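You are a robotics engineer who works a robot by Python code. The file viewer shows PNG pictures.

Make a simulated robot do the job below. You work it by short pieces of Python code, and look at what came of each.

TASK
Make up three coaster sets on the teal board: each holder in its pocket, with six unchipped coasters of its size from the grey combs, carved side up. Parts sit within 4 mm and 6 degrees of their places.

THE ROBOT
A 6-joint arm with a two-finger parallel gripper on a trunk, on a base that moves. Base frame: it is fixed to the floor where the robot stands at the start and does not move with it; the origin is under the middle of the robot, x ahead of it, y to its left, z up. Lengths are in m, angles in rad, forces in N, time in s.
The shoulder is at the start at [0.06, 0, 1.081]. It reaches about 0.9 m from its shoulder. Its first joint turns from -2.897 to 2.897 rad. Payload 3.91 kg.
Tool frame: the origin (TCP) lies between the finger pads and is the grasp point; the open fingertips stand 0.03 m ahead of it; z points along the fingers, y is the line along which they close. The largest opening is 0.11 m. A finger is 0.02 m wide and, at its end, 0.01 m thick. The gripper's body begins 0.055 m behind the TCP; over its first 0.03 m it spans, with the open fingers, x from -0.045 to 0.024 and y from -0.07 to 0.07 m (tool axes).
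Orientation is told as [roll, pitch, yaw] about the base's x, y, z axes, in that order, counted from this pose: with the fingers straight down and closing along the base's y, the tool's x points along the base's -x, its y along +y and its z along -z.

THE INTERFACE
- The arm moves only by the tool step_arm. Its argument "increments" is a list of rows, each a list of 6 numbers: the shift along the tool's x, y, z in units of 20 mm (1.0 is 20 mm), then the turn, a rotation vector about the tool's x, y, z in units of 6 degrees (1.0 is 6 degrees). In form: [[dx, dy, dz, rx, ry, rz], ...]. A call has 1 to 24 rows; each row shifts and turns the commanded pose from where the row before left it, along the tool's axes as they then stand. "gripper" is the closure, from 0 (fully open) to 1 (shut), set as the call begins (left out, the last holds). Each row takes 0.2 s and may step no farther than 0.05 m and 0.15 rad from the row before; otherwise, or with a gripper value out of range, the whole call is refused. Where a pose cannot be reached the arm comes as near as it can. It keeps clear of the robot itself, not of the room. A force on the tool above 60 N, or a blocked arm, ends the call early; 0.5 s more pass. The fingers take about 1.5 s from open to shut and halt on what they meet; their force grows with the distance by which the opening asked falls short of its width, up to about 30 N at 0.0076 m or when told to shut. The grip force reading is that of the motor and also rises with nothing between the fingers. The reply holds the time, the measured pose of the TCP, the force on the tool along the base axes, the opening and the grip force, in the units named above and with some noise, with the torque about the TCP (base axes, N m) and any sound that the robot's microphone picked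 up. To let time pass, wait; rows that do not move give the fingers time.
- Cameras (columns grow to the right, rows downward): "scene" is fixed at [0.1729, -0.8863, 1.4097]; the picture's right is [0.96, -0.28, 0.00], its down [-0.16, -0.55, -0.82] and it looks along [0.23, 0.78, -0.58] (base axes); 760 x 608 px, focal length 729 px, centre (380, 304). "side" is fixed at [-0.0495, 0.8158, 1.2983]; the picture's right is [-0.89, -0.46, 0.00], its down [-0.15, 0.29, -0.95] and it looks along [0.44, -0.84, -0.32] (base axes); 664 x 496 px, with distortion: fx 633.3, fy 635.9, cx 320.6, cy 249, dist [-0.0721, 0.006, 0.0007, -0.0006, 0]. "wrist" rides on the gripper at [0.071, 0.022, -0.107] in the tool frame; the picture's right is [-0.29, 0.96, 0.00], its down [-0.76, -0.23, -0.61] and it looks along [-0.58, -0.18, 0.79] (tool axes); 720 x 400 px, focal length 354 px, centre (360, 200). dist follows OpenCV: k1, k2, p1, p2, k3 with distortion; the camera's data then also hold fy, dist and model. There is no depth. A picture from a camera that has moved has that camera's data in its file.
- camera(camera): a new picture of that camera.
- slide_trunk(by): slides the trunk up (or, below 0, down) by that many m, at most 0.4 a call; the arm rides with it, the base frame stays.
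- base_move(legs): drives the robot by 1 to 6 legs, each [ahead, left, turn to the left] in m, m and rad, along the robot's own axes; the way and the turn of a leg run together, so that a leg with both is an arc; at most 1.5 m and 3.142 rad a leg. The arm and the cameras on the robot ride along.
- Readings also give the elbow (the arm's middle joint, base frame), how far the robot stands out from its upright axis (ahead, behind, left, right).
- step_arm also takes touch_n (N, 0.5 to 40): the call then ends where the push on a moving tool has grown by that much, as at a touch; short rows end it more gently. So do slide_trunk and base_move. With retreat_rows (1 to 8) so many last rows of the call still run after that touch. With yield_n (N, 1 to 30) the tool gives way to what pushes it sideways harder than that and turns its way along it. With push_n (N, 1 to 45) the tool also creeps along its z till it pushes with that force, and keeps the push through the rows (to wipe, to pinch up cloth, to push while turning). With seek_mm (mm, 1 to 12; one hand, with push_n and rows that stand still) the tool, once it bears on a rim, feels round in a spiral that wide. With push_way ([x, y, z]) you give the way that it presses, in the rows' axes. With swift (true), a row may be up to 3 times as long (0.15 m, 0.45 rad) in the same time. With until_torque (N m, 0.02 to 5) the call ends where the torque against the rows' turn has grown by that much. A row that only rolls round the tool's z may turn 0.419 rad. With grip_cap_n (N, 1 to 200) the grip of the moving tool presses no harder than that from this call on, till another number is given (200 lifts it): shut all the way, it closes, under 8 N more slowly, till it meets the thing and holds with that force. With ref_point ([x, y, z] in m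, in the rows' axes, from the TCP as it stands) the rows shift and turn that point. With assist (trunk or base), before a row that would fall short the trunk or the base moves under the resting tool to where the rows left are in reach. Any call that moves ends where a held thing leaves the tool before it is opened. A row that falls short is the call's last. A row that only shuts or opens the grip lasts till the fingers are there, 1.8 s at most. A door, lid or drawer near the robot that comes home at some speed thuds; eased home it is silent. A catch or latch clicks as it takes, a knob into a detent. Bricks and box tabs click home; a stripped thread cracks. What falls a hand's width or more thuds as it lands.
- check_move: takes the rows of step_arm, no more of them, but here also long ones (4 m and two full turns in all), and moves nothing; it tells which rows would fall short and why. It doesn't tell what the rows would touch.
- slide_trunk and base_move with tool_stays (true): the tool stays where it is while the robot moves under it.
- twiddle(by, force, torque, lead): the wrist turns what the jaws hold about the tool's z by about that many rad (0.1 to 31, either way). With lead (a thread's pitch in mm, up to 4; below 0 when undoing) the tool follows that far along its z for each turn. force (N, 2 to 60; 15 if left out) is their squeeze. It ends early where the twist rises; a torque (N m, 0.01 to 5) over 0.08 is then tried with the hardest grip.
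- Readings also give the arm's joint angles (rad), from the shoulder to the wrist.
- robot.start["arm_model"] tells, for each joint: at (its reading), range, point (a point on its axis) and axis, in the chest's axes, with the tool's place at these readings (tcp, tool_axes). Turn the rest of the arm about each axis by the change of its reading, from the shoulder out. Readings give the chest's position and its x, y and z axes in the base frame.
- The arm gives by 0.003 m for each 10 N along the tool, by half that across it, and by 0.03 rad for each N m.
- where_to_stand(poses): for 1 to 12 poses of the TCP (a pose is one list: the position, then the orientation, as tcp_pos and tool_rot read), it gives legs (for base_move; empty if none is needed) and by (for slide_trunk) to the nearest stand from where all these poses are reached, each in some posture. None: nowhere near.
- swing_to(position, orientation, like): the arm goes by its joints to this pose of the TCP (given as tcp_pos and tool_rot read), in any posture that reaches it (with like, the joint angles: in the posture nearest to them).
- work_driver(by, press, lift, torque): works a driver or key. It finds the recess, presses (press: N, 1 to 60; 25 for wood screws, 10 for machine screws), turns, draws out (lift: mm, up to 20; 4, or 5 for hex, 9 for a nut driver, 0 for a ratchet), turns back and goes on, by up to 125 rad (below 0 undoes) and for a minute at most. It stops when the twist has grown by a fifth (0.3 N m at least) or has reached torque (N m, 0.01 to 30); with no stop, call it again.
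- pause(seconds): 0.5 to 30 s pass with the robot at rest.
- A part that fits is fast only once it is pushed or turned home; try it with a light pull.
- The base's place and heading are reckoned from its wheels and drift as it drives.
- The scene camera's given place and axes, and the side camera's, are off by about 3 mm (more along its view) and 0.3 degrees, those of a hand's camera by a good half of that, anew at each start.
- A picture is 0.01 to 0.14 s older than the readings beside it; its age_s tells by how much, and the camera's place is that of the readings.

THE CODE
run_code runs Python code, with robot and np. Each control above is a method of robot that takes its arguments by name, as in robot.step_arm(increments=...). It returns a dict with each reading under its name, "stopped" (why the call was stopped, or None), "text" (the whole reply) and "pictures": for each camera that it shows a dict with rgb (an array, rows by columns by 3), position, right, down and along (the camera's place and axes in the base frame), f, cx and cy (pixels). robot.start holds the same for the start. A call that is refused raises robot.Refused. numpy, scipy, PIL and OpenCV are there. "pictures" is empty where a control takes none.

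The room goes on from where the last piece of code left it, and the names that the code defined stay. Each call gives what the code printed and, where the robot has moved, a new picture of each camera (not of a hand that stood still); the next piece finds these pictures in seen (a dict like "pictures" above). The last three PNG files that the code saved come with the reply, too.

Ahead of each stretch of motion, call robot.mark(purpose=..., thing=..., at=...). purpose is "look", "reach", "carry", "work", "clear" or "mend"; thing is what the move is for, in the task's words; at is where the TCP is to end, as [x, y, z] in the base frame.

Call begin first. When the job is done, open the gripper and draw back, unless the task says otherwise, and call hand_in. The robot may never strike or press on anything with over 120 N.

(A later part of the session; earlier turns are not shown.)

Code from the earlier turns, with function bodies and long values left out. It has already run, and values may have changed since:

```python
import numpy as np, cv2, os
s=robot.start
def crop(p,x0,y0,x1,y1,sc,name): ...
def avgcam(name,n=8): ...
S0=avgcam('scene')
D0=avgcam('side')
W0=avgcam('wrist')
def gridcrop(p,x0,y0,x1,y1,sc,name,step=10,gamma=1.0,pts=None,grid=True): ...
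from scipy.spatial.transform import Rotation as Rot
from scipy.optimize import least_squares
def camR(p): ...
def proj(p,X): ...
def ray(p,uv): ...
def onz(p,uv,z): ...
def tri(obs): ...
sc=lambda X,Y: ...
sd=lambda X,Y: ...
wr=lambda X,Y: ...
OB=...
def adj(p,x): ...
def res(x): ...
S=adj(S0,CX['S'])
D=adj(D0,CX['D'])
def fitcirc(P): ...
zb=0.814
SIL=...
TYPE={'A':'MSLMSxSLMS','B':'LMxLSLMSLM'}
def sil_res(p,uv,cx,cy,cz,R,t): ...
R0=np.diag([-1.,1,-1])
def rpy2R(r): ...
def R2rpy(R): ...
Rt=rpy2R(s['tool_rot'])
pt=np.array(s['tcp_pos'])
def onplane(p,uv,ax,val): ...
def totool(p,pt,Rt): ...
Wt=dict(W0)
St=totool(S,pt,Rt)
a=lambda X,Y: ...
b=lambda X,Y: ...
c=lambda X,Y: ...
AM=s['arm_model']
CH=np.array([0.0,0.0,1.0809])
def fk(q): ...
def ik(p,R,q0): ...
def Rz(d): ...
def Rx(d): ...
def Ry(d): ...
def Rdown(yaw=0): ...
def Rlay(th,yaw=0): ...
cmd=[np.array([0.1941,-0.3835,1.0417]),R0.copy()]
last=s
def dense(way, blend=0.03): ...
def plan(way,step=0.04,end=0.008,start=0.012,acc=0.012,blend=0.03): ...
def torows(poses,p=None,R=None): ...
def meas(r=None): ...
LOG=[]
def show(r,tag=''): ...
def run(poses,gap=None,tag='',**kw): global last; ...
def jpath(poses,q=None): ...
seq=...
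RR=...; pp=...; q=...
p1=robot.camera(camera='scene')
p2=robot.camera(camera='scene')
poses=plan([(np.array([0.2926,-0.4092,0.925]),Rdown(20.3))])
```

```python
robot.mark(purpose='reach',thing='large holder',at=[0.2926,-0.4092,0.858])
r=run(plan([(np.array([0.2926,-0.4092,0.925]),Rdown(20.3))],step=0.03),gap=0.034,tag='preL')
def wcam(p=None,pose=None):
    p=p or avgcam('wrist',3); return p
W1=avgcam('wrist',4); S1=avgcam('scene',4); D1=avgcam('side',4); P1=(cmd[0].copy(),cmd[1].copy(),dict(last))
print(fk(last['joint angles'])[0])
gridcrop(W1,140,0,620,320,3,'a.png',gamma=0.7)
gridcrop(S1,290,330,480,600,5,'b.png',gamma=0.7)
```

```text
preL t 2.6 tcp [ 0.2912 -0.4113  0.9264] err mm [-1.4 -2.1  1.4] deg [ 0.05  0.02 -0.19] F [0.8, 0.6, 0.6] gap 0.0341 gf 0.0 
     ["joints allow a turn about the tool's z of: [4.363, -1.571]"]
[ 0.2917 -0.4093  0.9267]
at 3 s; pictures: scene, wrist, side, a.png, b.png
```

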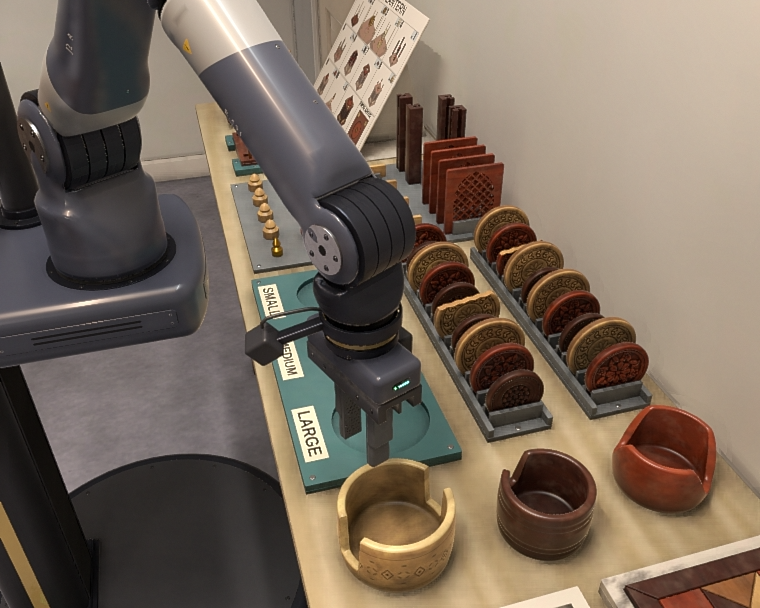

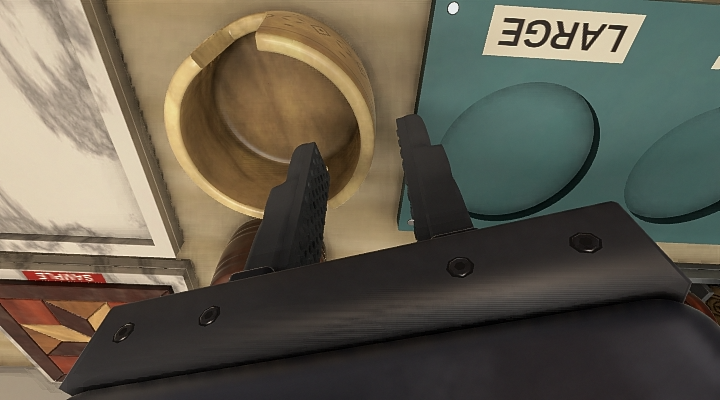

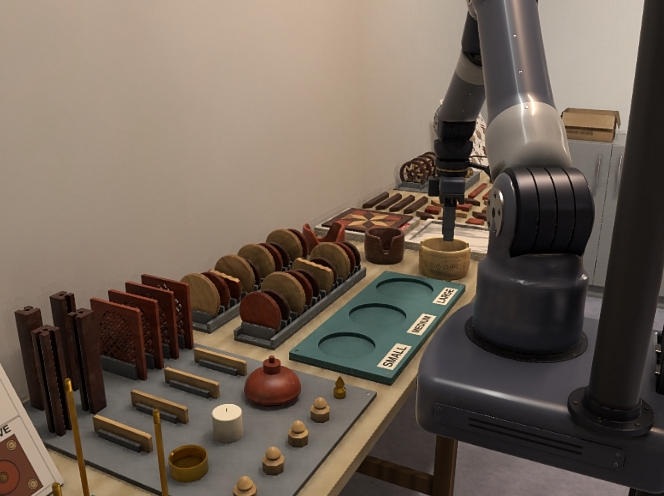

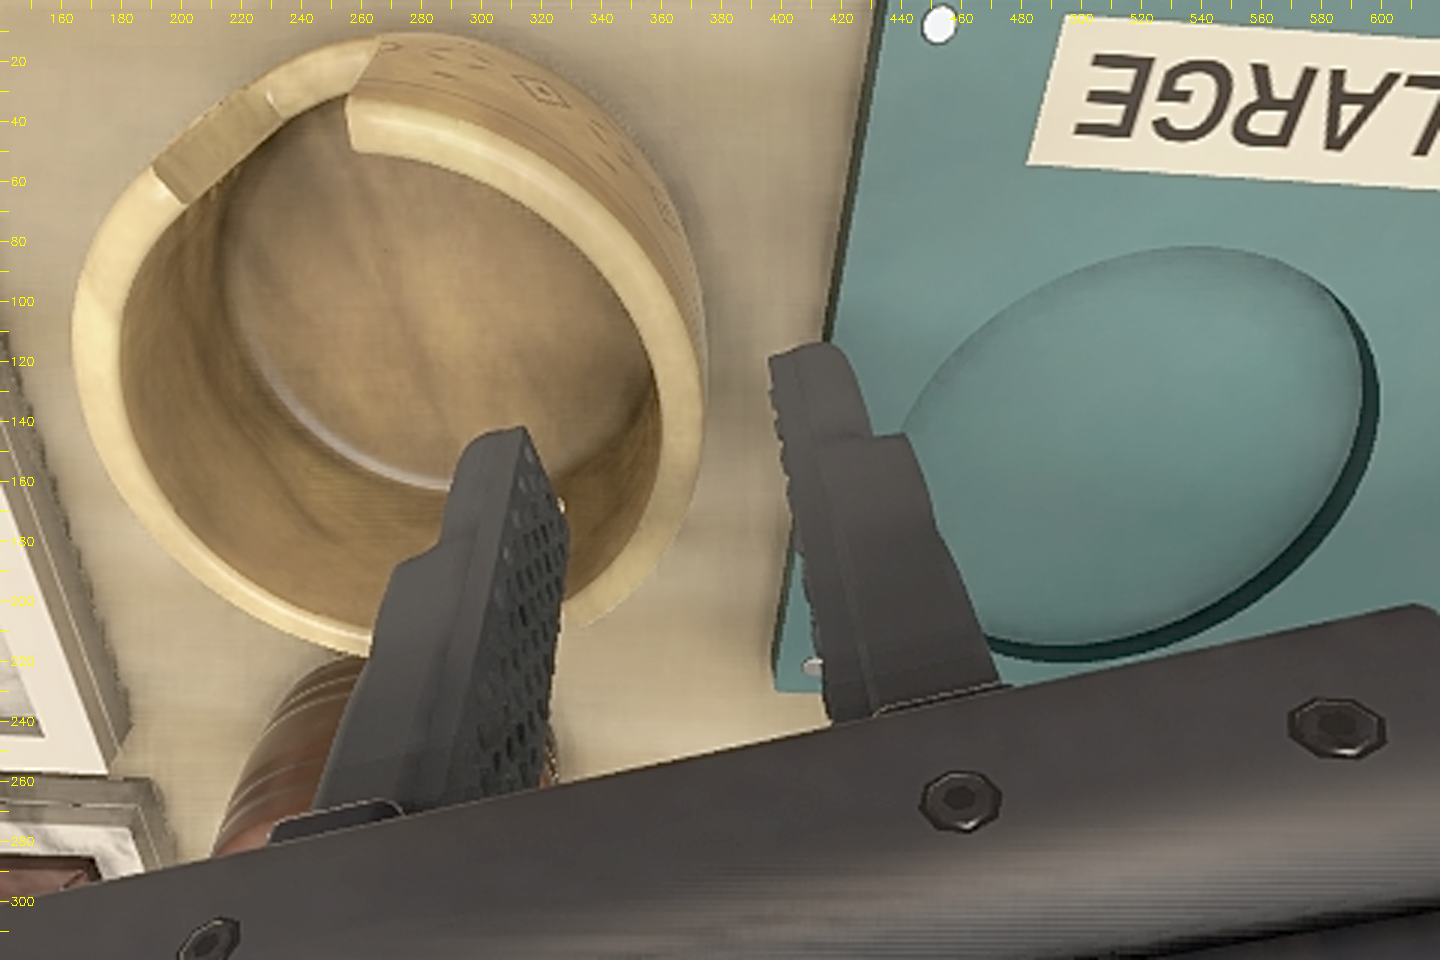

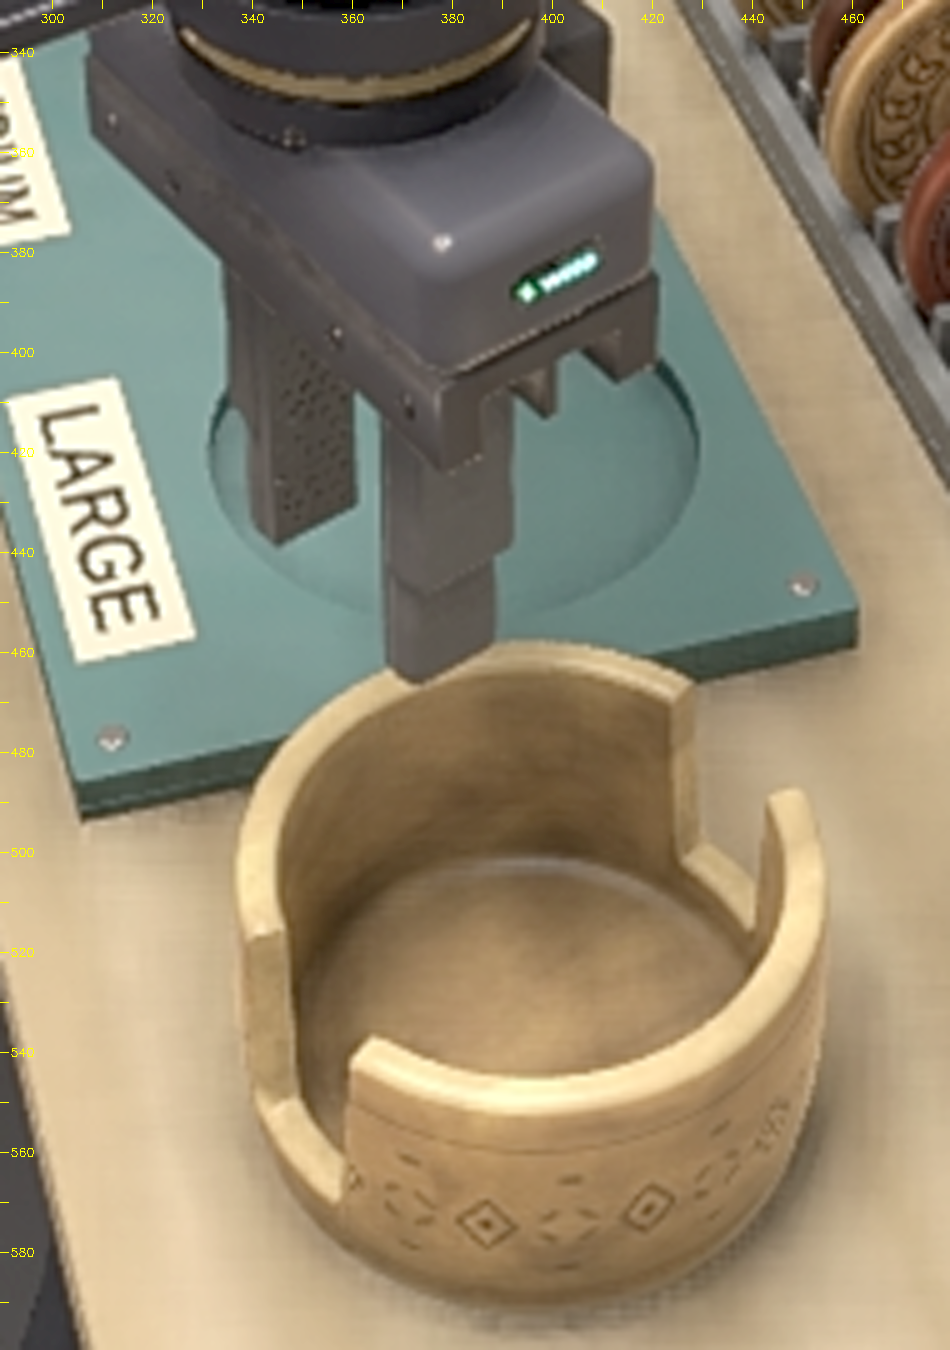

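```python
print(last['text'])
for nm,(pp,RR) in {'meas':meas(),'cmd':cmd,'fk':fk(last['joint angles'])}.items():
    t=totool(W1,pp,RR); print(nm,t['position'],t['right'],t['down'],t['along'])
for nm,(pp,RR) in {'meas':meas(s),'fk':fk(s['joint angles'])}.items():
    t=totool(W0,pp,RR); print(nm,t['position'],t['right'],t['down'],t['along'])
print(seen['wrist']['position'],W1['position'],last['pictures']['wrist']['position'])
for i in range(3):
    r=robot.camera(camera='wrist'); print(r['text'],r['taken'],r['pictures']['wrist']['position'],r['pictures']['wrist']['along'])
```

```text
t: 2.6
tcp_pos: [0.2912, -0.4113, 0.9264]
tool_rot: [0.001, 0.0, 0.351]
wrist_force: [0.8, 0.6, 0.6]
ft_torque: [0.0, 0.02, 0.0]
finger_gap: 0.0341
gripper_force: 0.0
joint angles: [1.056, 0.757, 0.0, 1.494, 0.0, 0.89, -1.41]
elbow: [0.1744, -0.1997, 1.3683]
joints allow a turn about the tool's z of: [4.363, -1.571]
trunk travel left (down, up): [-0.521, 0.069]
robot x, y, heading: [-0.0035, -0.0016, -0.001]
stands out: [0.347, 0.296, 0.296, 0.471]
chest position: [0.0016, 0.0002, 1.0809]
chest axes: [[1.0, 0.0, -0.0003], [0.0, 1.0, 0.0006], [0.0003, -0.0006, 1.0]]
meas [ 0.0711  0.0226 -0.1068] [-0.2889  0.9574 -0.    ] [-0.761  -0.2297 -0.6067] [-0.5808 -0.1752  0.7948]
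cmd [ 0.0731  0.0213 -0.1082] [-0.2921  0.9565 -0.001 ] [-0.7602 -0.2328 -0.6065] [-0.5803 -0.1764  0.795 ]
fk [ 0.0722  0.0209 -0.1065] [-0.2919  0.9565 -0.0019] [-0.7602 -0.2333 -0.6064] [-0.5804 -0.1755  0.7951]
meas [ 0.0717  0.0211 -0.1061] [-0.2911  0.9567  0.0045] [-0.7602 -0.2285 -0.6081] [-0.5808 -0.1805  0.7938]
fk [ 0.0721  0.0207 -0.1058] [-0.2912  0.9567  0.0002] [-0.761  -0.2315 -0.6059] [-0.5796 -0.1766  0.7955]
Traceback (most recent call last):
  File "code12", line 6, in <module>
    print(seen['wrist']['position'],W1['position'],last['pictures']['wrist']['position'])
                                                   ~~~~~~~~~~~~~~~~^^^^^^^^^
KeyError: 'wrist'
at 3 s; pictures: none, as the robot has not moved
```

```python
WN=dict(position=np.array([0.0712,0.0218,-0.1068]),right=np.array([-0.2905,0.9569,0.]),down=np.array([-0.7608,-0.231,-0.6065]),along=np.array([-0.5804,-0.1762,0.795]),f=353.7,cx=360.,cy=200.)
def tobase(p,pt,Rt):
    q=dict(p); q['position']=Rt@p['position']+pt
    for k in ['right','down','along']: q[k]=Rt@p[k]
    return q
def bestpose(c,r,wp=None):
    pm,Rm=meas(r); 
    return 0.5*(c[0]+pm), Rot.from_rotvec(0.5*Rot.from_matrix(Rm@c[1].T).as_rotvec()).as_matrix()@c[1]
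VIEWS={'W':bestpose((np.array([0.1941,-0.3835,1.0417]),R0),s),'W1':bestpose(P1[:2],P1[2])}
w1=lambda X,Y:np.array([140+X/3,Y/3]); s1=lambda X,Y:np.array([290+X/5,330+Y/5]); a=lambda X,Y:np.array([325+X/8,445+Y/8])
OB['sL-']['W1']=w1(938,23); OB['L+-']['W1']=w1(1026,164); OB['L--']['W1']=w1(1066,15); OB['cL+']['W1']=w1(776,691)
FREE={
'n1+ti':dict(S=a(175,568),W=wr(163,455),W1=w1(353,150)),
'n1+to':dict(S=a(115,580),W=wr(153,433),W1=w1(347,103)),
'n1-ti':dict(S=a(320,738),W=wr(95,505),W1=w1(183,203)),
'n1-to':dict(S=a(283,783),W=wr(75,495),W1=w1(152,172)),
'n1-bo':dict(S=a(263,1003),W=wr(108,415),W1=w1(265,90)),
'n1+bo':dict(S=a(145,858),W=wr(160,376),W1=w1(380,36)),
'n2+to':dict(S=a(830,180),W=wr(358,648),W1=w1(580,627)),
'n2+ti':dict(S=a(797,208),W=wr(341,635)),
'n2-ti':dict(S=a(946,360),W=wr(280,680)),
}
# fingertip corners: (camera, view, sx, sy, gap, uv)
TIPS=[('T',None,1,1,0.11,(489.6,93.0)),('T',None,-1,1,0.11,(493.6,137)),('T',None,1,-1,0.11,(236,163.6)),('T',None,-1,-1,0.11,(256,196)),
('T',None,1,1,0.034,(396.3,119)),('T',None,1,-1,0.034,(314.7,142)),('T',None,-1,-1,0.034,(330,173.3)),
('S','W1',1,1,0.034,s1(279,546)),('S','W1',-1,1,0.034,s1(357,503))]
def BA(verbose=True):
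    global S,D,WT,BP,FP,zb,VP,TP
    vk=list(VIEWS); bk=list(OB); fk_=list(FREE)
    cs0=dict(S=S0,D=D0,**{v:tobase(WN,*VIEWS[v]) for v in vk})
    B0=np.array([np.mean([onz(cs0[c],uv,0.814)[0,:2] for c,uv in OB[k].items()],0) for k in bk]); F0=np.array([tri([(cs0[c],uv) for c,uv in FREE[k].items()])[0] for k in fk_])
    nv=len(vk); o=22+6*nv
    def unpack(x):
        wt=adj(WN,x[12:18]); vp={v:(VIEWS[v][0]+x[22+6*i:25+6*i],Rot.from_rotvec(x[25+6*i:28+6*i]).as_matrix()@VIEWS[v][1]) for i,v in enumerate(vk)}
        cs=dict(S=adj(S0,x[:6]),D=adj(D0,x[6:12]),T=wt,**{v:tobase(wt,*vp[v]) for v in vk})
        return cs,vp,x[o:o+2*len(bk)].reshape(-1,2),x[o+2*len(bk):].reshape(-1,3)
    def res(x):
        cs,vp,B,F=unpack(x); r=[]
        for k,pp in zip(bk,B):
            for c,uv in OB[k].items(): r+=list((proj(cs[c],[pp[0],pp[1],x[18]+(0.0005 if k[0] in 'sLMS' else 0)])[0]-uv)/(0.35 if c in 'SD' else 0.5))
        for k,pp in zip(fk_,F):
            for c,uv in FREE[k].items(): r+=list((proj(cs[c],pp)[0]-uv)/(0.6 if c in 'SD' else 1.0))
        for c,v,sx,sy,g,uv in TIPS:
            X=np.array([sx*(0.01+x[20]),sy*(g/2+x[21]),0.03+x[19]])
            if v: X=vp[v][0]+vp[v][1]@X
            r+=list((proj(cs[c],X)[0]-uv)/(0.7 if c=='T' else 0.5))
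        for i in range(3):
            f=0.6 if i==2 else 1
            r+=list(x[6*i:6*i+3]/(np.array([.003,.003,.005])*f)); r+=list(x[6*i+3:6*i+6]/(np.radians(0.3)*f))
        r+=list(x[19:22]/np.array([0.001,0.0005,0.0003]))
        for i in range(nv): r+=list(x[22+6*i:25+6*i]/0.0006)+list(x[25+6*i:28+6*i]/0.002)
        return np.array(r)
    sol=least_squares(res,np.r_[np.zeros(18),0.814,np.zeros(3+6*nv),B0.ravel(),F0.ravel()],x_scale=0.001)
    cs,VP,B,F=unpack(sol.x); S,D,WT=cs['S'],cs['D'],cs['T']; BP=dict(zip(bk,B)); FP=dict(zip(fk_,F)); zb=sol.x[18]; TP=sol.x[19:22]
    sd_=np.sqrt(np.diag(np.linalg.inv(sol.jac.T@sol.jac)))
    if verbose:
        print('cams',sol.x[:18].reshape(3,6),'zb',zb,'tip',TP,'rms',np.sqrt(np.mean(sol.fun**2)),'sd',sd_[18],sd_[o:o+2]); print('views',sol.x[22:o].reshape(-1,6)); print('WT',WT['position'])
    return sol
sol=BA()
for k in ['sL-','sL+','sS+']: print(k,BP[k])
for k,v in FP.items(): print(k,v)
Wv=tobase(WT,*VP['W1'])
inner=[(353,150),(450,166),(540,215),(615,300),(658,400),(655,480),(620,550),(183,203),(135,280),(120,360),(135,440),(190,530),(270,595),(360,635)]
outer=[(152,172),(95,245),(72,340),(90,430),(150,530),(250,610),(360,657),(620,600),(680,530),(703,430)]
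ins=[(560,155),(400,178),(260,260),(180,380),(165,480),(700,170),(797,208),(320,738),(430,787),(560,804),(700,785),(850,718),(945,610),(975,500),(948,360)]
for z in [0.860,0.862,0.864]:
    print(z,fitcirc(onz(Wv,[w1(*q) for q in inner],z)),fitcirc(onz(Wv,[w1(*q) for q in outer],z)),fitcirc(onz(S,[a(*q) for q in ins],z)))
print('pocket',fitcirc(onz(Wv,[w1(*q) for q in [(905,425),(980,330),(1080,268),(1200,246),(1300,268),(1360,325),(1380,400),(1350,505),(1270,595),(1170,648),(1075,662),(1000,653)]],zb)))
print('pocket floor edge',[fitcirc(onz(Wv,[w1(*q) for q in [(1335,297),(1362,390),(1335,490),(1260,578),(1165,630),(1075,646),(995,638)]],z)) for z in [zb-0.004,zb-0.006,zb-0.008]])
PK={}
for n,pts in {'L':[(408,910),(440,820),(530,750),(650,725),(780,748),(870,820),(900,900),(860,995),(760,1060),(650,1075),(500,1035)],'M':[(306,545),(335,480),(420,425),(515,409),(610,425),(680,470),(706,525),(670,600),(590,645),(500,658),(380,630)],'S':[(234,268),(260,220),(330,183),(400,173),(480,184),(535,217),(556,258),(520,315),(400,354),(290,332)]}.items():
    PK[n]=pts; print(n,fitcirc(onz(S,[sc(*q) for q in pts],zb)))
```

```text
cams [[-0.0006  0.0008  0.0003 -0.0014 -0.004   0.0015]
 [ 0.0002  0.001  -0.0004 -0.0012  0.0006  0.001 ]
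 [-0.0005 -0.0018 -0.0006 -0.0019 -0.0005 -0.0025]] zb 0.8132007698405492 tip [-0.0005 -0.0006  0.0006] rms 0.706913890685244 sd 0.0012968698759389411 [0.0012 0.0016]
views [[ 0.0001 -0.0004 -0.     -0.001  -0.0005 -0.    ]
 [-0.      0.0004  0.0001  0.0009 -0.     -0.0006]]
WT [ 0.0731  0.0218 -0.1062]
sL- [ 0.247  -0.3619]
sL+ [ 0.4027 -0.3617]
sS+ [0.4036 0.0289]
n1+ti [ 0.2621 -0.4588  0.8623]
n1+to [ 0.2552 -0.4588  0.8625]
n1-ti [ 0.2718 -0.4862  0.8626]
n1-to [ 0.267  -0.4903  0.862 ]
n1-bo [ 0.2646 -0.486   0.8164]
n1+bo [ 0.2551 -0.4635  0.817 ]
n2+to [ 0.3543 -0.4231  0.861 ]
n2+ti [ 0.3484 -0.4267  0.861 ]
n2-ti [ 0.3583 -0.4541  0.8616]
0.86 (array([ 0.3117, -0.4574]), np.float64(0.0485), np.float64(0.0006)) (array([ 0.3116, -0.457 ]), np.float64(0.0557), np.float64(0.0004)) (array([ 0.3106, -0.4548]), np.float64(0.0479), np.float64(0.0003))
0.862 (array([ 0.3106, -0.457 ]), np.float64(0.0479), np.float64(0.0006)) (array([ 0.3105, -0.4566]), np.float64(0.055), np.float64(0.0004)) (array([ 0.3101, -0.4564]), np.float64(0.0477), np.float64(0.0003))
0.864 (array([ 0.3095, -0.4565]), np.float64(0.0474), np.float64(0.0006)) (array([ 0.3094, -0.4561]), np.float64(0.0544), np.float64(0.0004)) (array([ 0.3096, -0.458 ]), np.float64(0.0476), np.float64(0.0003))
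pocket (array([ 0.3413, -0.296 ]), np.float64(0.0569), np.float64(0.0003))
pocket floor edge [(array([ 0.34  , -0.2973]), np.float64(0.056), np.float64(0.0004)), (array([ 0.3411, -0.2963]), np.float64(0.0565), np.float64(0.0004)), (array([ 0.3422, -0.2952]), np.float64(0.057), np.float64(0.0004))]
L (array([ 0.3416, -0.2962]), np.float64(0.0571), np.float64(0.0005))
M (array([ 0.3421, -0.156 ]), np.float64(0.0519), np.float64(0.0004))
S (array([ 0.3417, -0.0258]), np.float64(0.0463), np.float64(0.0004))
at 3 s; pictures: none, as the robot has not moved
```

```python
def hold(n=1): return [(cmd[0].copy(),cmd[1].copy()) for i in range(n)]
r=run(plan([(np.array([0.2926,-0.4091,0.857]),Rdown(20.4))],step=0.025,end=0.006),tag='down')
r=run(hold(1),gap=0.0,tag='grip')
SG=avgcam('scene',3); WG=avgcam('wrist',3)
if 0.004<r['finger_gap']<0.012:
    cL=np.array([0.3103,-0.4567]); pL=np.array([0.3415,-0.2961])
    offL=Rz(-20.4)@np.r_[cmd[0][:2]-cL,0]
    def hp(c,yaw,z,off): return (np.r_[c,z]+Rz(yaw)@off,Rdown(yaw))
    goal=hp(pL,90,0.857+0.023,offL)
    robot.mark(purpose='carry',thing='large holder',at=[float(goal[0][0]),float(goal[0][1]),0.863])
    r=run(plan([hp(cL,20.4,0.897,offL),hp(0.5*(cL+pL),55,0.90,offL),hp(pL,90,0.897,offL),goal],step=0.035,end=0.006),tag='over pocket')
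    W2=avgcam('wrist',4); S2=avgcam('scene',4); D2=avgcam('side',4); P2=(cmd[0].copy(),cmd[1].copy(),dict(last))
    gridcrop(W2,100,0,580,320,3,'a.png',gamma=0.7); gridcrop(S2,290,300,470,480,6,'b.png',gamma=0.7); gridcrop(D2,350,200,480,320,8,'c.png',gamma=0.7)
```

```text
down t 4.0 tcp [ 0.291  -0.409   0.8569] err mm [-1.6  0.1 -0.1] deg [ 0.05  0.02 -0.29] F [-0.3, 0.0, 0.3] gap 0.0341 gf 0.1 
     ["joints allow a turn about the tool's z of: [4.363, -1.571]"]
grip t 5.0 tcp [ 0.2913 -0.4095  0.8574] err mm [-1.3 -0.4  0.4] deg [ 0.32  0.12 -0.12] F [-0.7, -0.2, 1.0] gap 0.0068 gf 29.9 
     ['mean force: [0.01, -0.23, 0.22]', "joints allow a turn about the tool's z of: [4.363, -1.571]"]
over pocket t 8.4 tcp [ 0.2903 -0.2971  0.8798] err mm [-0.4 -1.  -0.2] deg [ 0.   -0.11  0.18] F [1.0, 1.1, -2.0] gap 0.0068 gf 30.3 
     ["joints allow a turn about the tool's z of: [5.411, -0.524]"]
at 8 s; pictures: scene, wrist, side, a.png, b.png, c.png
```

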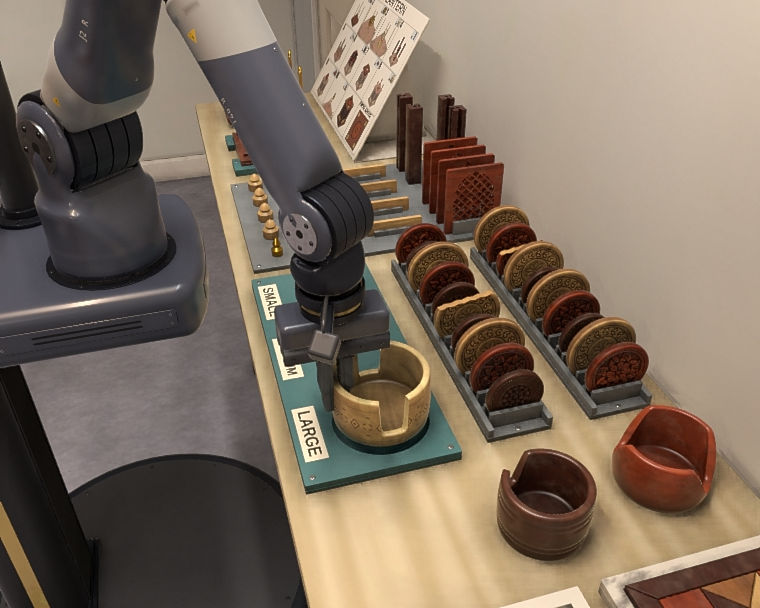

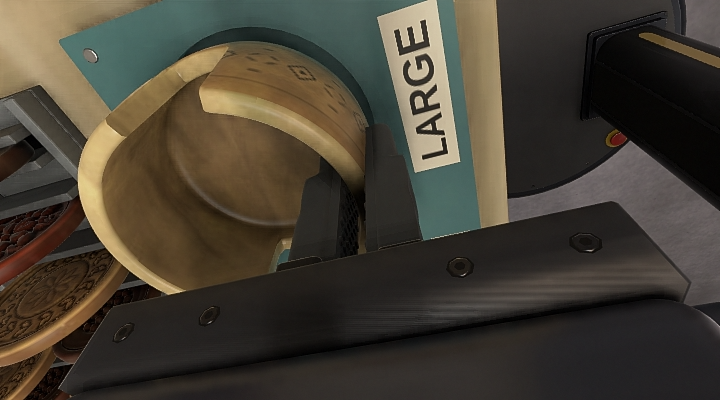

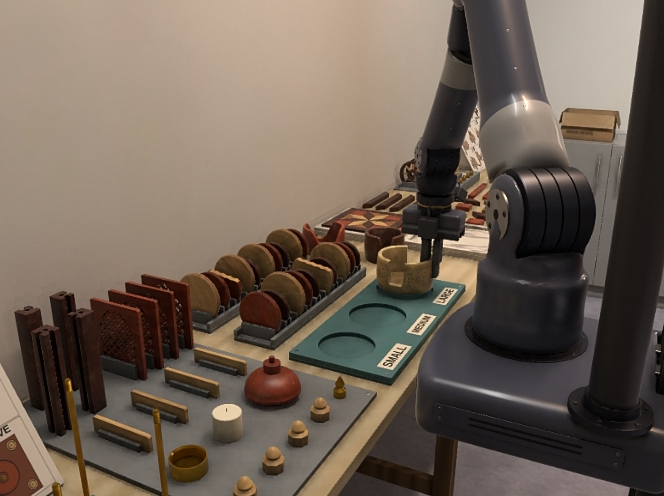

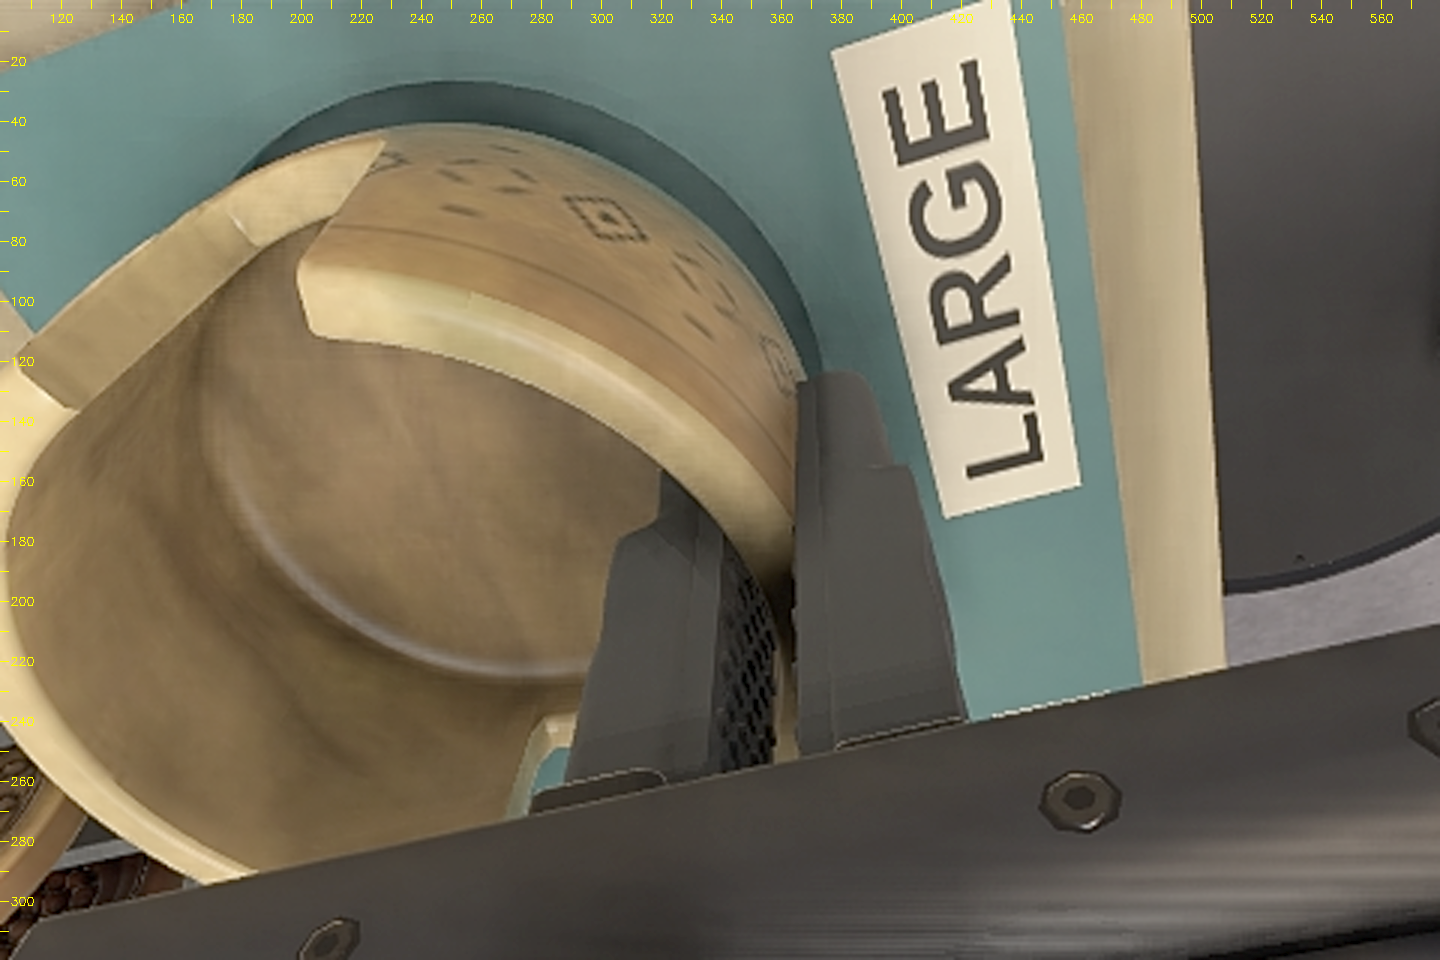

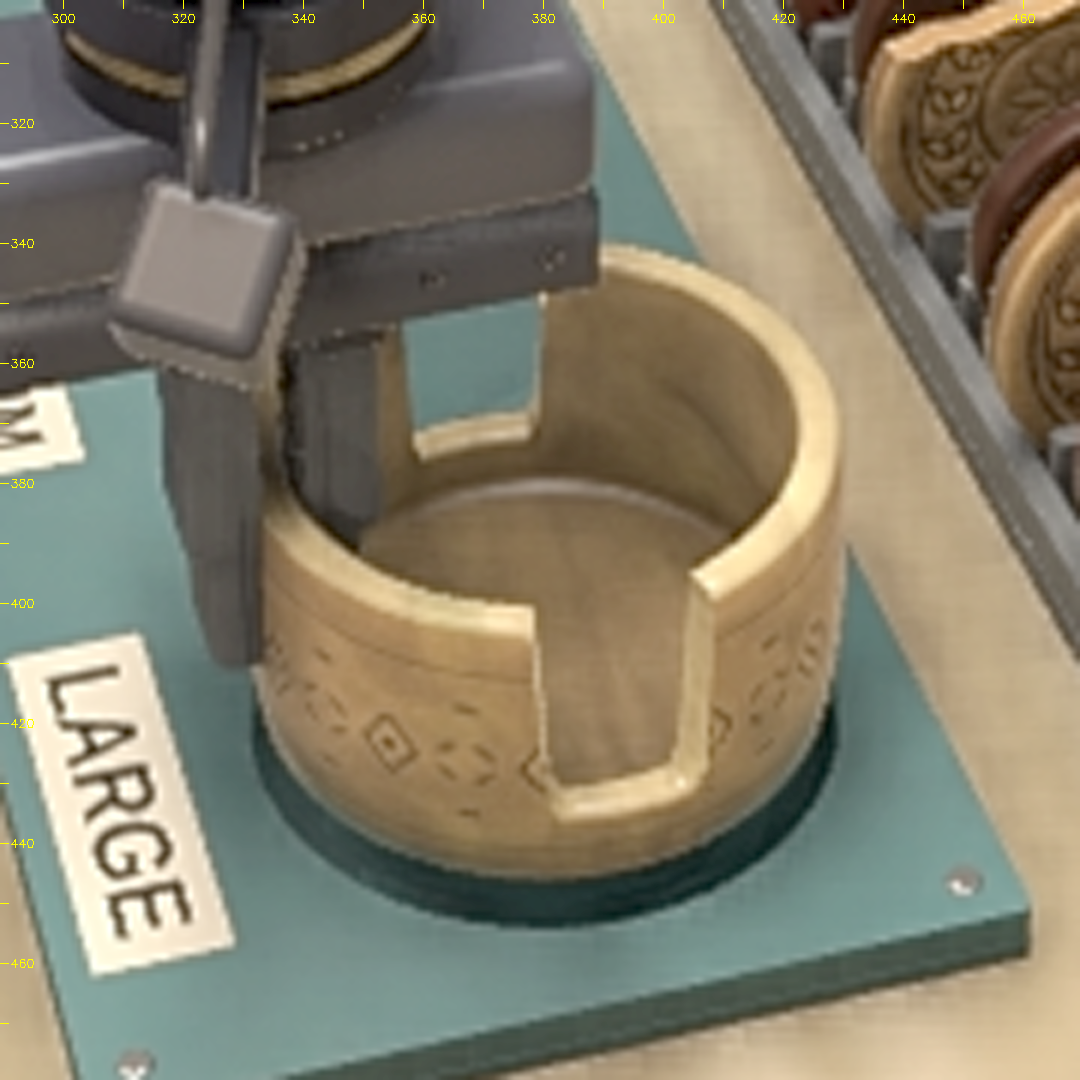

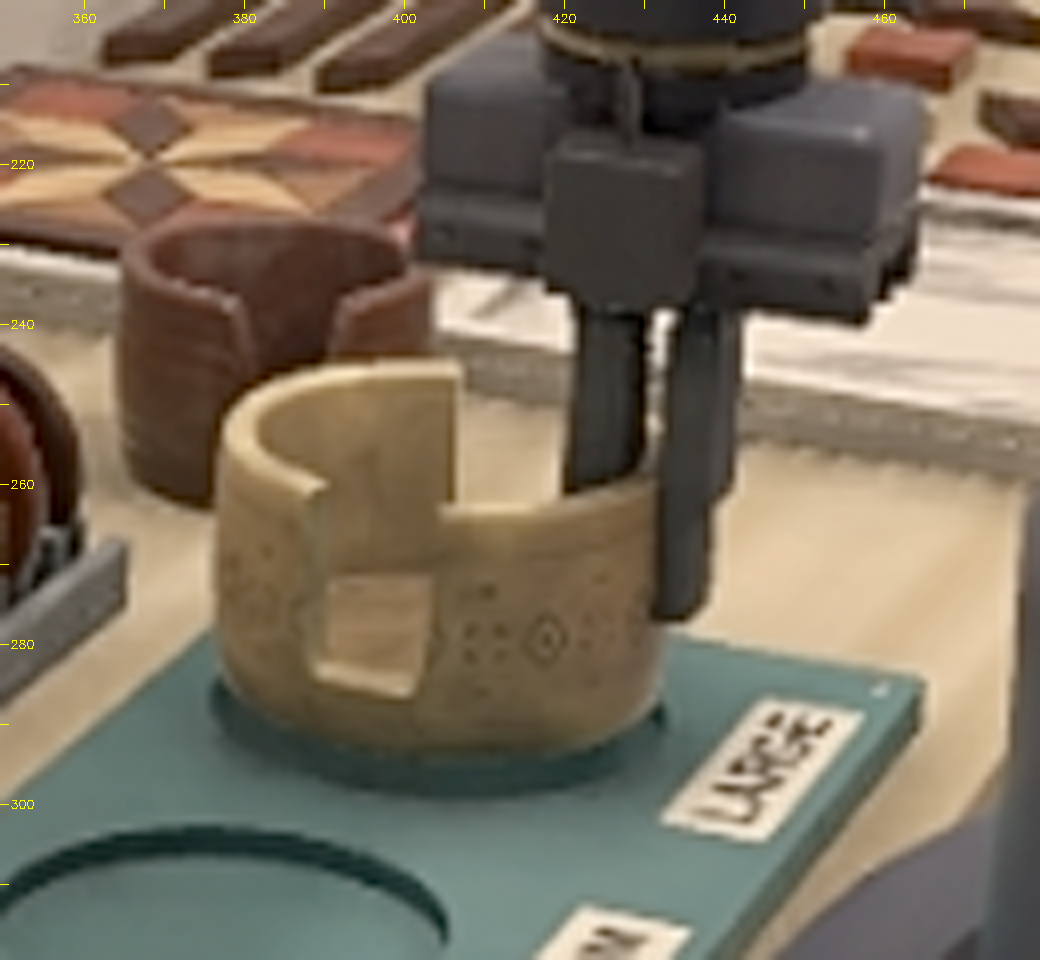

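```python
w2=lambda X,Y:np.array([100+X/3,Y/3]); s2=lambda X,Y:np.array([290+X/6,300+Y/6]); d2=lambda X,Y:np.array([350+X/8,200+Y/8])
def blob(p,uv,r=8,thr=None):
    im=p['rgb'].astype(float); u,v=int(uv[0]),int(uv[1]); c=im[v-r:v+r+1,u-r:u+r+1]
    m=(c[...,0]/(c[...,1]+1e-6)); bg=np.median(np.r_[m[0],m[-1],m[:,0],m[:,-1]]); w=np.clip((m-bg)/(0.97-bg),0,1); w[w<0.3]=0
    yy,xx=np.mgrid[v-r:v+r+1,u-r:u+r+1]; return np.array([(w*xx).sum(),(w*yy).sum()])/w.sum()+0.5
VIEWS['W2']=bestpose(P2[:2],P2[2])
OB['L+-']['W2']=w2(831,51); OB['L++']['W2']=w2(946,518); OB['L-+']['W2']=w2(1081,485); OB['sL+']['W2']=blob(W2,(91,56),12); print(OB['sL+']['W2'])
FREE.update({'h1ti':dict(S=s2(533,605),W2=w2(313,335)),'h1to':dict(S=s2(535,635),W2=w2(297,268)),'h2ti':dict(S=s2(693,573),W2=w2(78,409),D=d2(460,368)),'h2to':dict(S=s2(715,598),W2=w2(17,372)),
'h1bo':dict(S=s2(560,820),W2=w2(387,140)),'h2bo':dict(S=s2(700,785),W2=w2(228,200))})
sol=BA()
for k in ['sL-','sL+','sS+']: print(k,BP[k])
for k,v in FP.items(): print(k,v)
Wv=tobase(WT,*VP['W2'])
innerW=[(313,335),(420,350),(540,388),(640,450),(715,525),(78,409),(25,470),(6,545),(20,640),(70,740),(150,815),(250,872)]
innerS=[(533,605),(450,600),(370,572),(305,520),(693,573),(760,525),(795,450),(780,375),(720,305),(640,272)]
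for z in [0.883,0.885,0.887]:
    print(z,fitcirc(onz(Wv,[w2(*q) for q in innerW],z)),fitcirc(onz(S,[s2(*q) for q in innerS],z)))
print('pocket W',fitcirc(onz(Wv,[w2(*q) for q in [(240,172),(320,110),(450,81),(580,103),(700,175),(790,280),(822,365)]],zb)))
for n,pts in PK.items(): print(n,fitcirc(onz(S,[sc(*q) for q in pts],zb)))
print('n2',onz(S,[s2(420,460),s2(533,438)],0.840),onz(D,[d2(312,678),d2(410,698)],0.840))
def circ(c,r,z,n=120):
    t=np.linspace(0,2*np.pi,n,endpoint=False); return np.c_[c[0]+r*np.cos(t),c[1]+r*np.sin(t),np.full(n,z)]
```

```text
[90.0823 55.7108]
cams [[-0.0008  0.0005 -0.     -0.0013 -0.0037  0.0012]
 [-0.0003  0.0011 -0.0015 -0.0014  0.0005  0.001 ]
 [-0.0008 -0.0019 -0.0007 -0.0024  0.0012 -0.0019]] zb 0.8130399765844099 tip [-0.0004 -0.0006  0.0006] rms 0.7021553278183608 sd 0.0011853149517912342 [0.001  0.0015]
views [[ 0.0001 -0.0003 -0.0001 -0.0011 -0.0005 -0.    ]
 [ 0.0001  0.0006  0.0001  0.0011 -0.0001 -0.0008]
 [-0.0001 -0.0003 -0.      0.0003  0.0009  0.0003]]
WT [ 0.0733  0.0216 -0.1062]
sL- [ 0.2472 -0.3615]
sL+ [ 0.4034 -0.3613]
sS+ [0.404  0.0296]
n1+ti [ 0.2622 -0.4585  0.8622]
n1+to [ 0.2553 -0.4585  0.8625]
n1-ti [ 0.2719 -0.4859  0.8625]
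n1-to [ 0.2672 -0.49    0.8619]
n1-bo [ 0.2648 -0.4856  0.8163]
n1+bo [ 0.2553 -0.4631  0.8168]
n2+to [ 0.3545 -0.4228  0.861 ]
n2+ti [ 0.3486 -0.4263  0.8609]
n2-ti [ 0.3586 -0.4538  0.8615]
h1ti [ 0.3264 -0.3418  0.8852]
h1to [ 0.3249 -0.348   0.8839]
h2ti [ 0.3553 -0.3414  0.8847]
h2to [ 0.3587 -0.3468  0.8839]
h1bo [ 0.3288 -0.3498  0.8394]
h2bo [ 0.3544 -0.3487  0.8384]
0.883 (array([ 0.3423, -0.2939]), np.float64(0.049), np.float64(0.0003)) (array([ 0.3404, -0.2926]), np.float64(0.0492), np.float64(0.0005))
0.885 (array([ 0.3409, -0.2954]), np.float64(0.048), np.float64(0.0003)) (array([ 0.3398, -0.2949]), np.float64(0.049), np.float64(0.0005))
0.887 (array([ 0.3395, -0.2969]), np.float64(0.0471), np.float64(0.0003)) (array([ 0.3391, -0.2971]), np.float64(0.0488), np.float64(0.0005))
pocket W (array([ 0.3421, -0.2958]), np.float64(0.0572), np.float64(0.0002))
L (array([ 0.3419, -0.2957]), np.float64(0.0571), np.float64(0.0005))
M (array([ 0.3424, -0.1553]), np.float64(0.052), np.float64(0.0004))
S (array([ 0.342, -0.025]), np.float64(0.0463), np.float64(0.0004))
n2 [[ 0.3298 -0.2484  0.84  ]
 [ 0.353  -0.2483  0.84  ]] [[ 0.3532 -0.2379  0.84  ]
 [ 0.3279 -0.237   0.84  ]]
at 8 s; pictures: none, as the robot has not moved
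```

```python
p0=cmd[0]+np.array([0.001,-0.0007,0])
poses=[(np.r_[p0[:2],z],Rdown(90)) for z in [0.875,0.870,0.867,0.865,0.8635,0.8625,0.8615]]
r=run(poses,tag='set',touch_n=3)
S3=avgcam('scene',3); gridcrop(S3,290,300,470,480,6,'b.png',gamma=0.7)
```

```text
set t 10.3 tcp [ 0.291  -0.2974  0.864 ] err mm [0. 0. 0.] deg [0.11 0.   0.13] F [-0.5, 0.1, 0.4] gap 0.0068 gf 29.9 STOP stopped in row 7: the force on the tool changed by as much as was asked; the commanded pose now lies on the row's line, as far along as the tool got
     ["joints allow a turn about the tool's z of: [5.411, -0.524]", "stopped in row 7: the force on the tool changed by as much as was asked; the commanded pose now lies on the row's line, as far along as the tool got"]
at 10 s; pictures: scene, wrist, side, b.png
```

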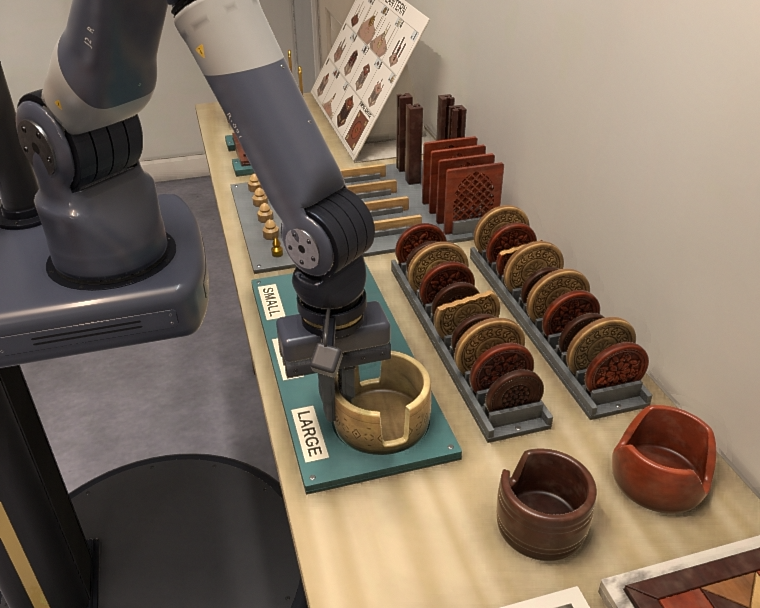

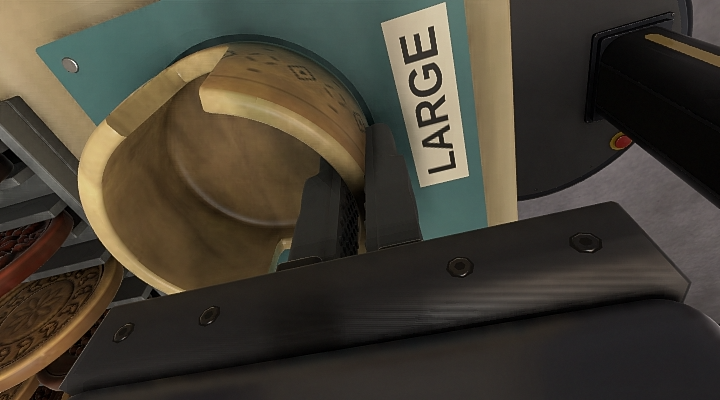

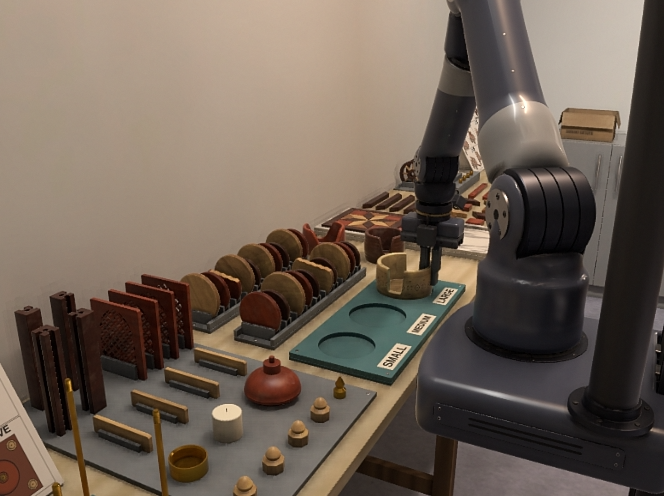

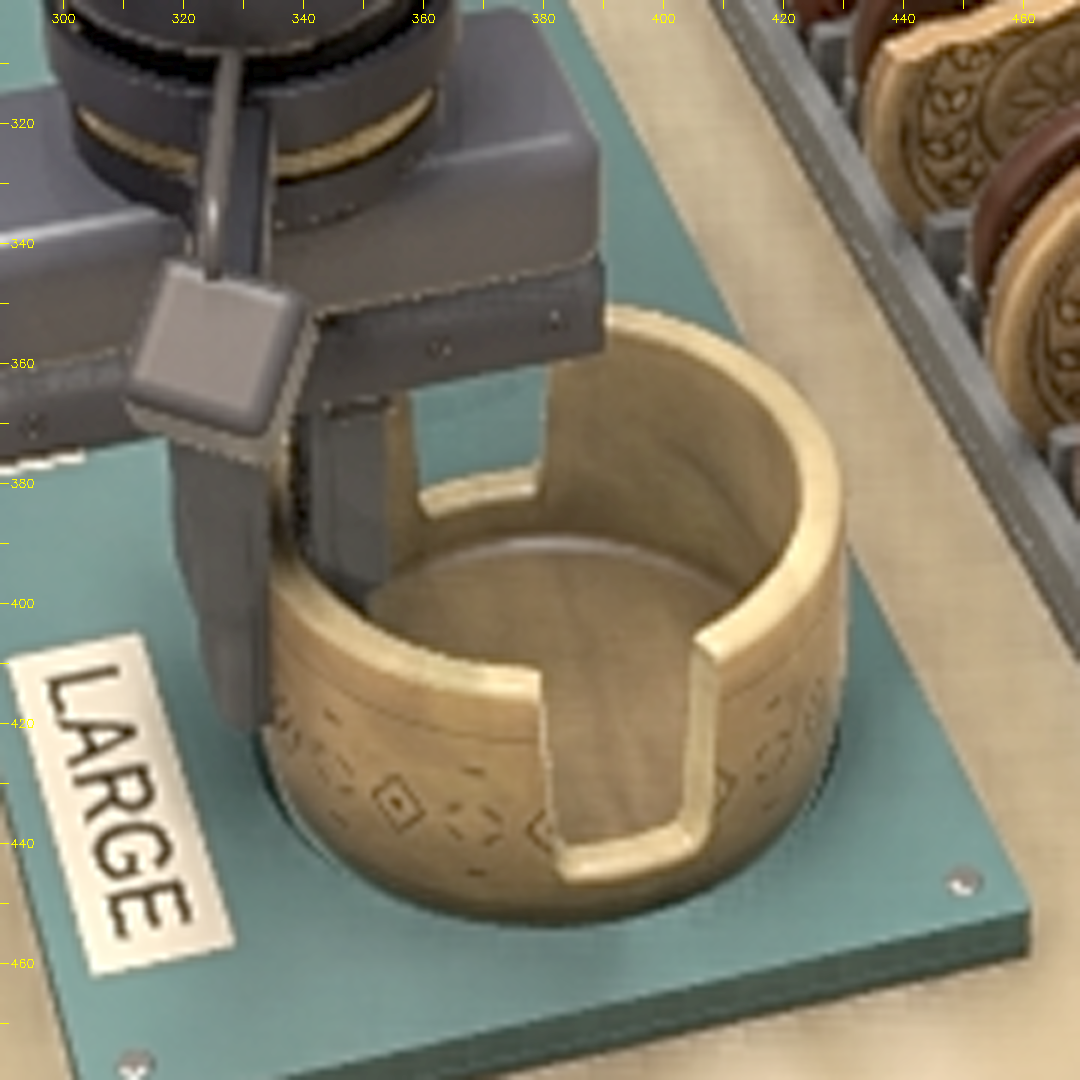

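```python
cmd[0]=np.r_[p0[:2],0.8632]; cmd[1]=Rdown(90)
RAD={'L':0.045,'M':0.04,'S':0.035}
CO={}
for k,o in SIL.items():
    R_=RAD[TYPE[k[0]][k[1]]]
    f=lambda x:np.r_[sil_res(S,o['S'],*x,R_,0.008),sil_res(D,o['D'],*x,R_,0.008)]
    r_=least_squares(f,[0.49 if k[0]=='A' else 0.61,0.0-0.036*k[1],0.845],x_scale=0.001); CO[k]=r_.x
    print(k,TYPE[k[0]][k[1]],r_.x,'bot',round(r_.x[2]-R_,4))
for cb in 'AB':
    ks=[k for k in CO if k[0]==cb]; print(cb,np.polyfit([k[1] for k in ks],[CO[k][1] for k in ks],1),np.polyfit([k[1] for k in ks],[CO[k][0] for k in ks],1))
def boxpts(lo,hi,st=0.004):
    g=[np.linspace(l,h,max(2,int((h-l)/st)+2)) for l,h in zip(lo,hi)]
    P=np.array(np.meshgrid(*g,indexing='ij')).reshape(3,-1).T
    m=np.zeros(len(P),bool)
    for j in range(3): m|=(P[:,j]==g[j][0])|(P[:,j]==g[j][-1])
    return P[m]
def cylpts(r,z0,z1,n=24):
    return np.vstack([circ((0,0),r,z,n) for z in np.linspace(z0,z1,max(2,int(abs(z1-z0)/0.01)+2))])
BODY=np.vstack([boxpts((-0.024,-0.053,-0.1),(0.024,0.053,-0.055),0.006),boxpts((-0.047,-0.02,-0.105),(-0.024,0.02,-0.06),0.008),cylpts(0.04,-0.1,-0.15),cylpts(0.055,-0.15,-0.25),boxpts((0.055,0.0,-0.135),(0.1,0.045,-0.092),0.01)])
def fingerpts(g):
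    P=np.vstack([boxpts((-0.01,g/2,0.003),(0.01,g/2+0.01,0.03),0.003),boxpts((-0.01,g/2,-0.055),(0.01,g/2+0.015,0.003),0.004)])
    return np.vstack([P,P*[1,-1,1]])
def discpts(R_,zc):
    t=np.linspace(0,2*np.pi,60,endpoint=False)
    return np.vstack([np.c_[rr*np.cos(t),np.full(60,y),zc+rr*np.sin(t)] for y in (-0.004,0.004) for rr in (R_,R_*0.6)])
def sd2(a_,b_): return np.where((a_>0)&(b_>0),np.hypot(a_,b_),np.maximum(a_,b_))
def sdbox(P,lo,hi):
    q=np.maximum(np.array(lo)-P,P-np.array(hi)); return np.linalg.norm(np.maximum(q,0),axis=1)+np.minimum(q.max(1),0)
def sdcyl(P,c,r,top): return sd2(np.hypot(P[:,0]-c[0],P[:,1]-c[1])-r,P[:,2]-top)
PRESENT={(cb,i) for cb in 'AB' for i in range(10)}
HOLD={'L':dict(c=np.array([0.342,-0.2961]),ro=0.055,ri=0.0475,top=0.8685),'M':dict(c=np.array([0.6055,-0.4565]),ro=0.052,ri=0.0425,top=0.863),'S':dict(c=np.array([0.458,-0.476]),ro=0.046,ri=0.0375,top=0.863)}
def cpos(k):
    t=TYPE[k[0]][k[1]]; R_=RAD.get(t,0.045)
    return np.array([0.4915 if k[0]=='A' else 0.6215,-0.0003-0.037*k[1],0.8065+R_]),R_
def clear(poses,gap,held=None,skip=(),sub=3):
    P0=np.vstack([BODY,fingerpts(gap)]+([held] if held is not None else [])); best={}
    allp=[]; pp,RR=poses[0]
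    for p,R in poses[1:]:
        rv=Rot.from_matrix(R@RR.T).as_rotvec()
        for t in np.arange(1,sub+1)/sub: allp.append((pp+(p-pp)*t,Rot.from_rotvec(rv*t).as_matrix()@RR))
        pp,RR=p,R
    P=np.vstack([P0@R.T+p for p,R in allp]); P=P[(P[:,2]<0.96)|(P[:,0]>0.65)]
    if len(P)==0: return {}
    d={'board':sdbox(P,(0.237,-0.372,0.7),(0.414,0.038,0.813)),'table':P[:,2]-0.8,'wall':0.692-P[:,0],'dome':np.minimum(sdcyl(P,(0.377,0.148),0.04,0.845),sdcyl(P,(0.377,0.148),0.011,0.87)),'pegs':sdbox(P,(0.255,0.06,0.7),(0.30,0.36,0.845)),'lattice':sdbox(P,(0.55,0.075,0.7),(0.67,0.3,0.925))}
    for k in PRESENT:
        c,R_=cpos(k); d[k]=sd2(np.hypot(P[:,0]-c[0],P[:,2]-c[2])-R_,np.abs(P[:,1]-c[1])-0.004)
    for n,h in HOLD.items(): d[n]=sdcyl(P,h['c'],h['ro'],h['top'])
    out=sorted([(round(float(v.min())*1000,1),k) for k,v in d.items() if k not in skip],key=lambda x:x[0])
    return out[:4]
def overlay(p,x0,y0,x1,y1,scl,name,sets,gamma=0.7):
    return gridcrop(p['rgb'],x0,y0,x1,y1,scl,name,gamma=gamma,pts=[(proj(p,X)-0.5,col) for X,col in sets])
def withimg(cam,img): q=dict(cam); q['rgb']=img['rgb']; return q
def edges(lo,hi,st=0.002):
    P=boxpts(lo,hi,st); m=sum(((np.abs(P[:,j]-lo[j])<1e-9)|(np.abs(P[:,j]-hi[j])<1e-9)).astype(int) for j in range(3)); return P[m>=2]
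hc=HOLD['L']['c']
overlay(withimg(S,S3),265,300,470,480,6,'a.png',[(edges((-0.024,-0.053,-0.1),(0.024,0.053,-0.055))@cmd[1].T+cmd[0],(255,0,0)),(circ(hc,0.0475,0.8685),(0,0,255)),(circ(hc,0.055,0.8685),(0,0,255)),(circ(hc,0.0475,0.814),(0,255,0))])
```

```text
('A', 0) M [ 0.4913 -0.0007  0.8471] bot 0.8071
('A', 1) S [ 0.4913 -0.0358  0.8426] bot 0.8076
('A', 2) L [ 0.4908 -0.0739  0.853 ] bot 0.808
('A', 3) M [ 0.4914 -0.1105  0.8468] bot 0.8068
('A', 4) S [ 0.4921 -0.1471  0.8415] bot 0.8065
('A', 6) S [ 0.4914 -0.2223  0.8428] bot 0.8078
('A', 7) L [ 0.4913 -0.2587  0.8521] bot 0.8071
('A', 8) M [ 0.491  -0.2952  0.8466] bot 0.8066
('A', 9) S [ 0.4913 -0.3316  0.8423] bot 0.8073
('B', 0) L [0.6215 0.0001 0.8513] bot 0.8063
('B', 1) M [ 0.6213 -0.0362  0.8456] bot 0.8056
('B', 3) L [ 0.6214 -0.1095  0.8518] bot 0.8068
('B', 4) S [ 0.6224 -0.1484  0.8424] bot 0.8074
('B', 5) L [ 0.6216 -0.1846  0.8511] bot 0.8061
('B', 6) M [ 0.6215 -0.2206  0.8465] bot 0.8065
('B', 7) S [ 0.6218 -0.2574  0.8418] bot 0.8068
('B', 8) L [ 0.6213 -0.2959  0.8517] bot 0.8067
('B', 9) M [ 0.6215 -0.332   0.8469] bot 0.8069
A [-0.0369  0.0001] [0.     0.4913]
B [-0.0369  0.0005] [0.     0.6216]
at 10 s; pictures: a.png
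```

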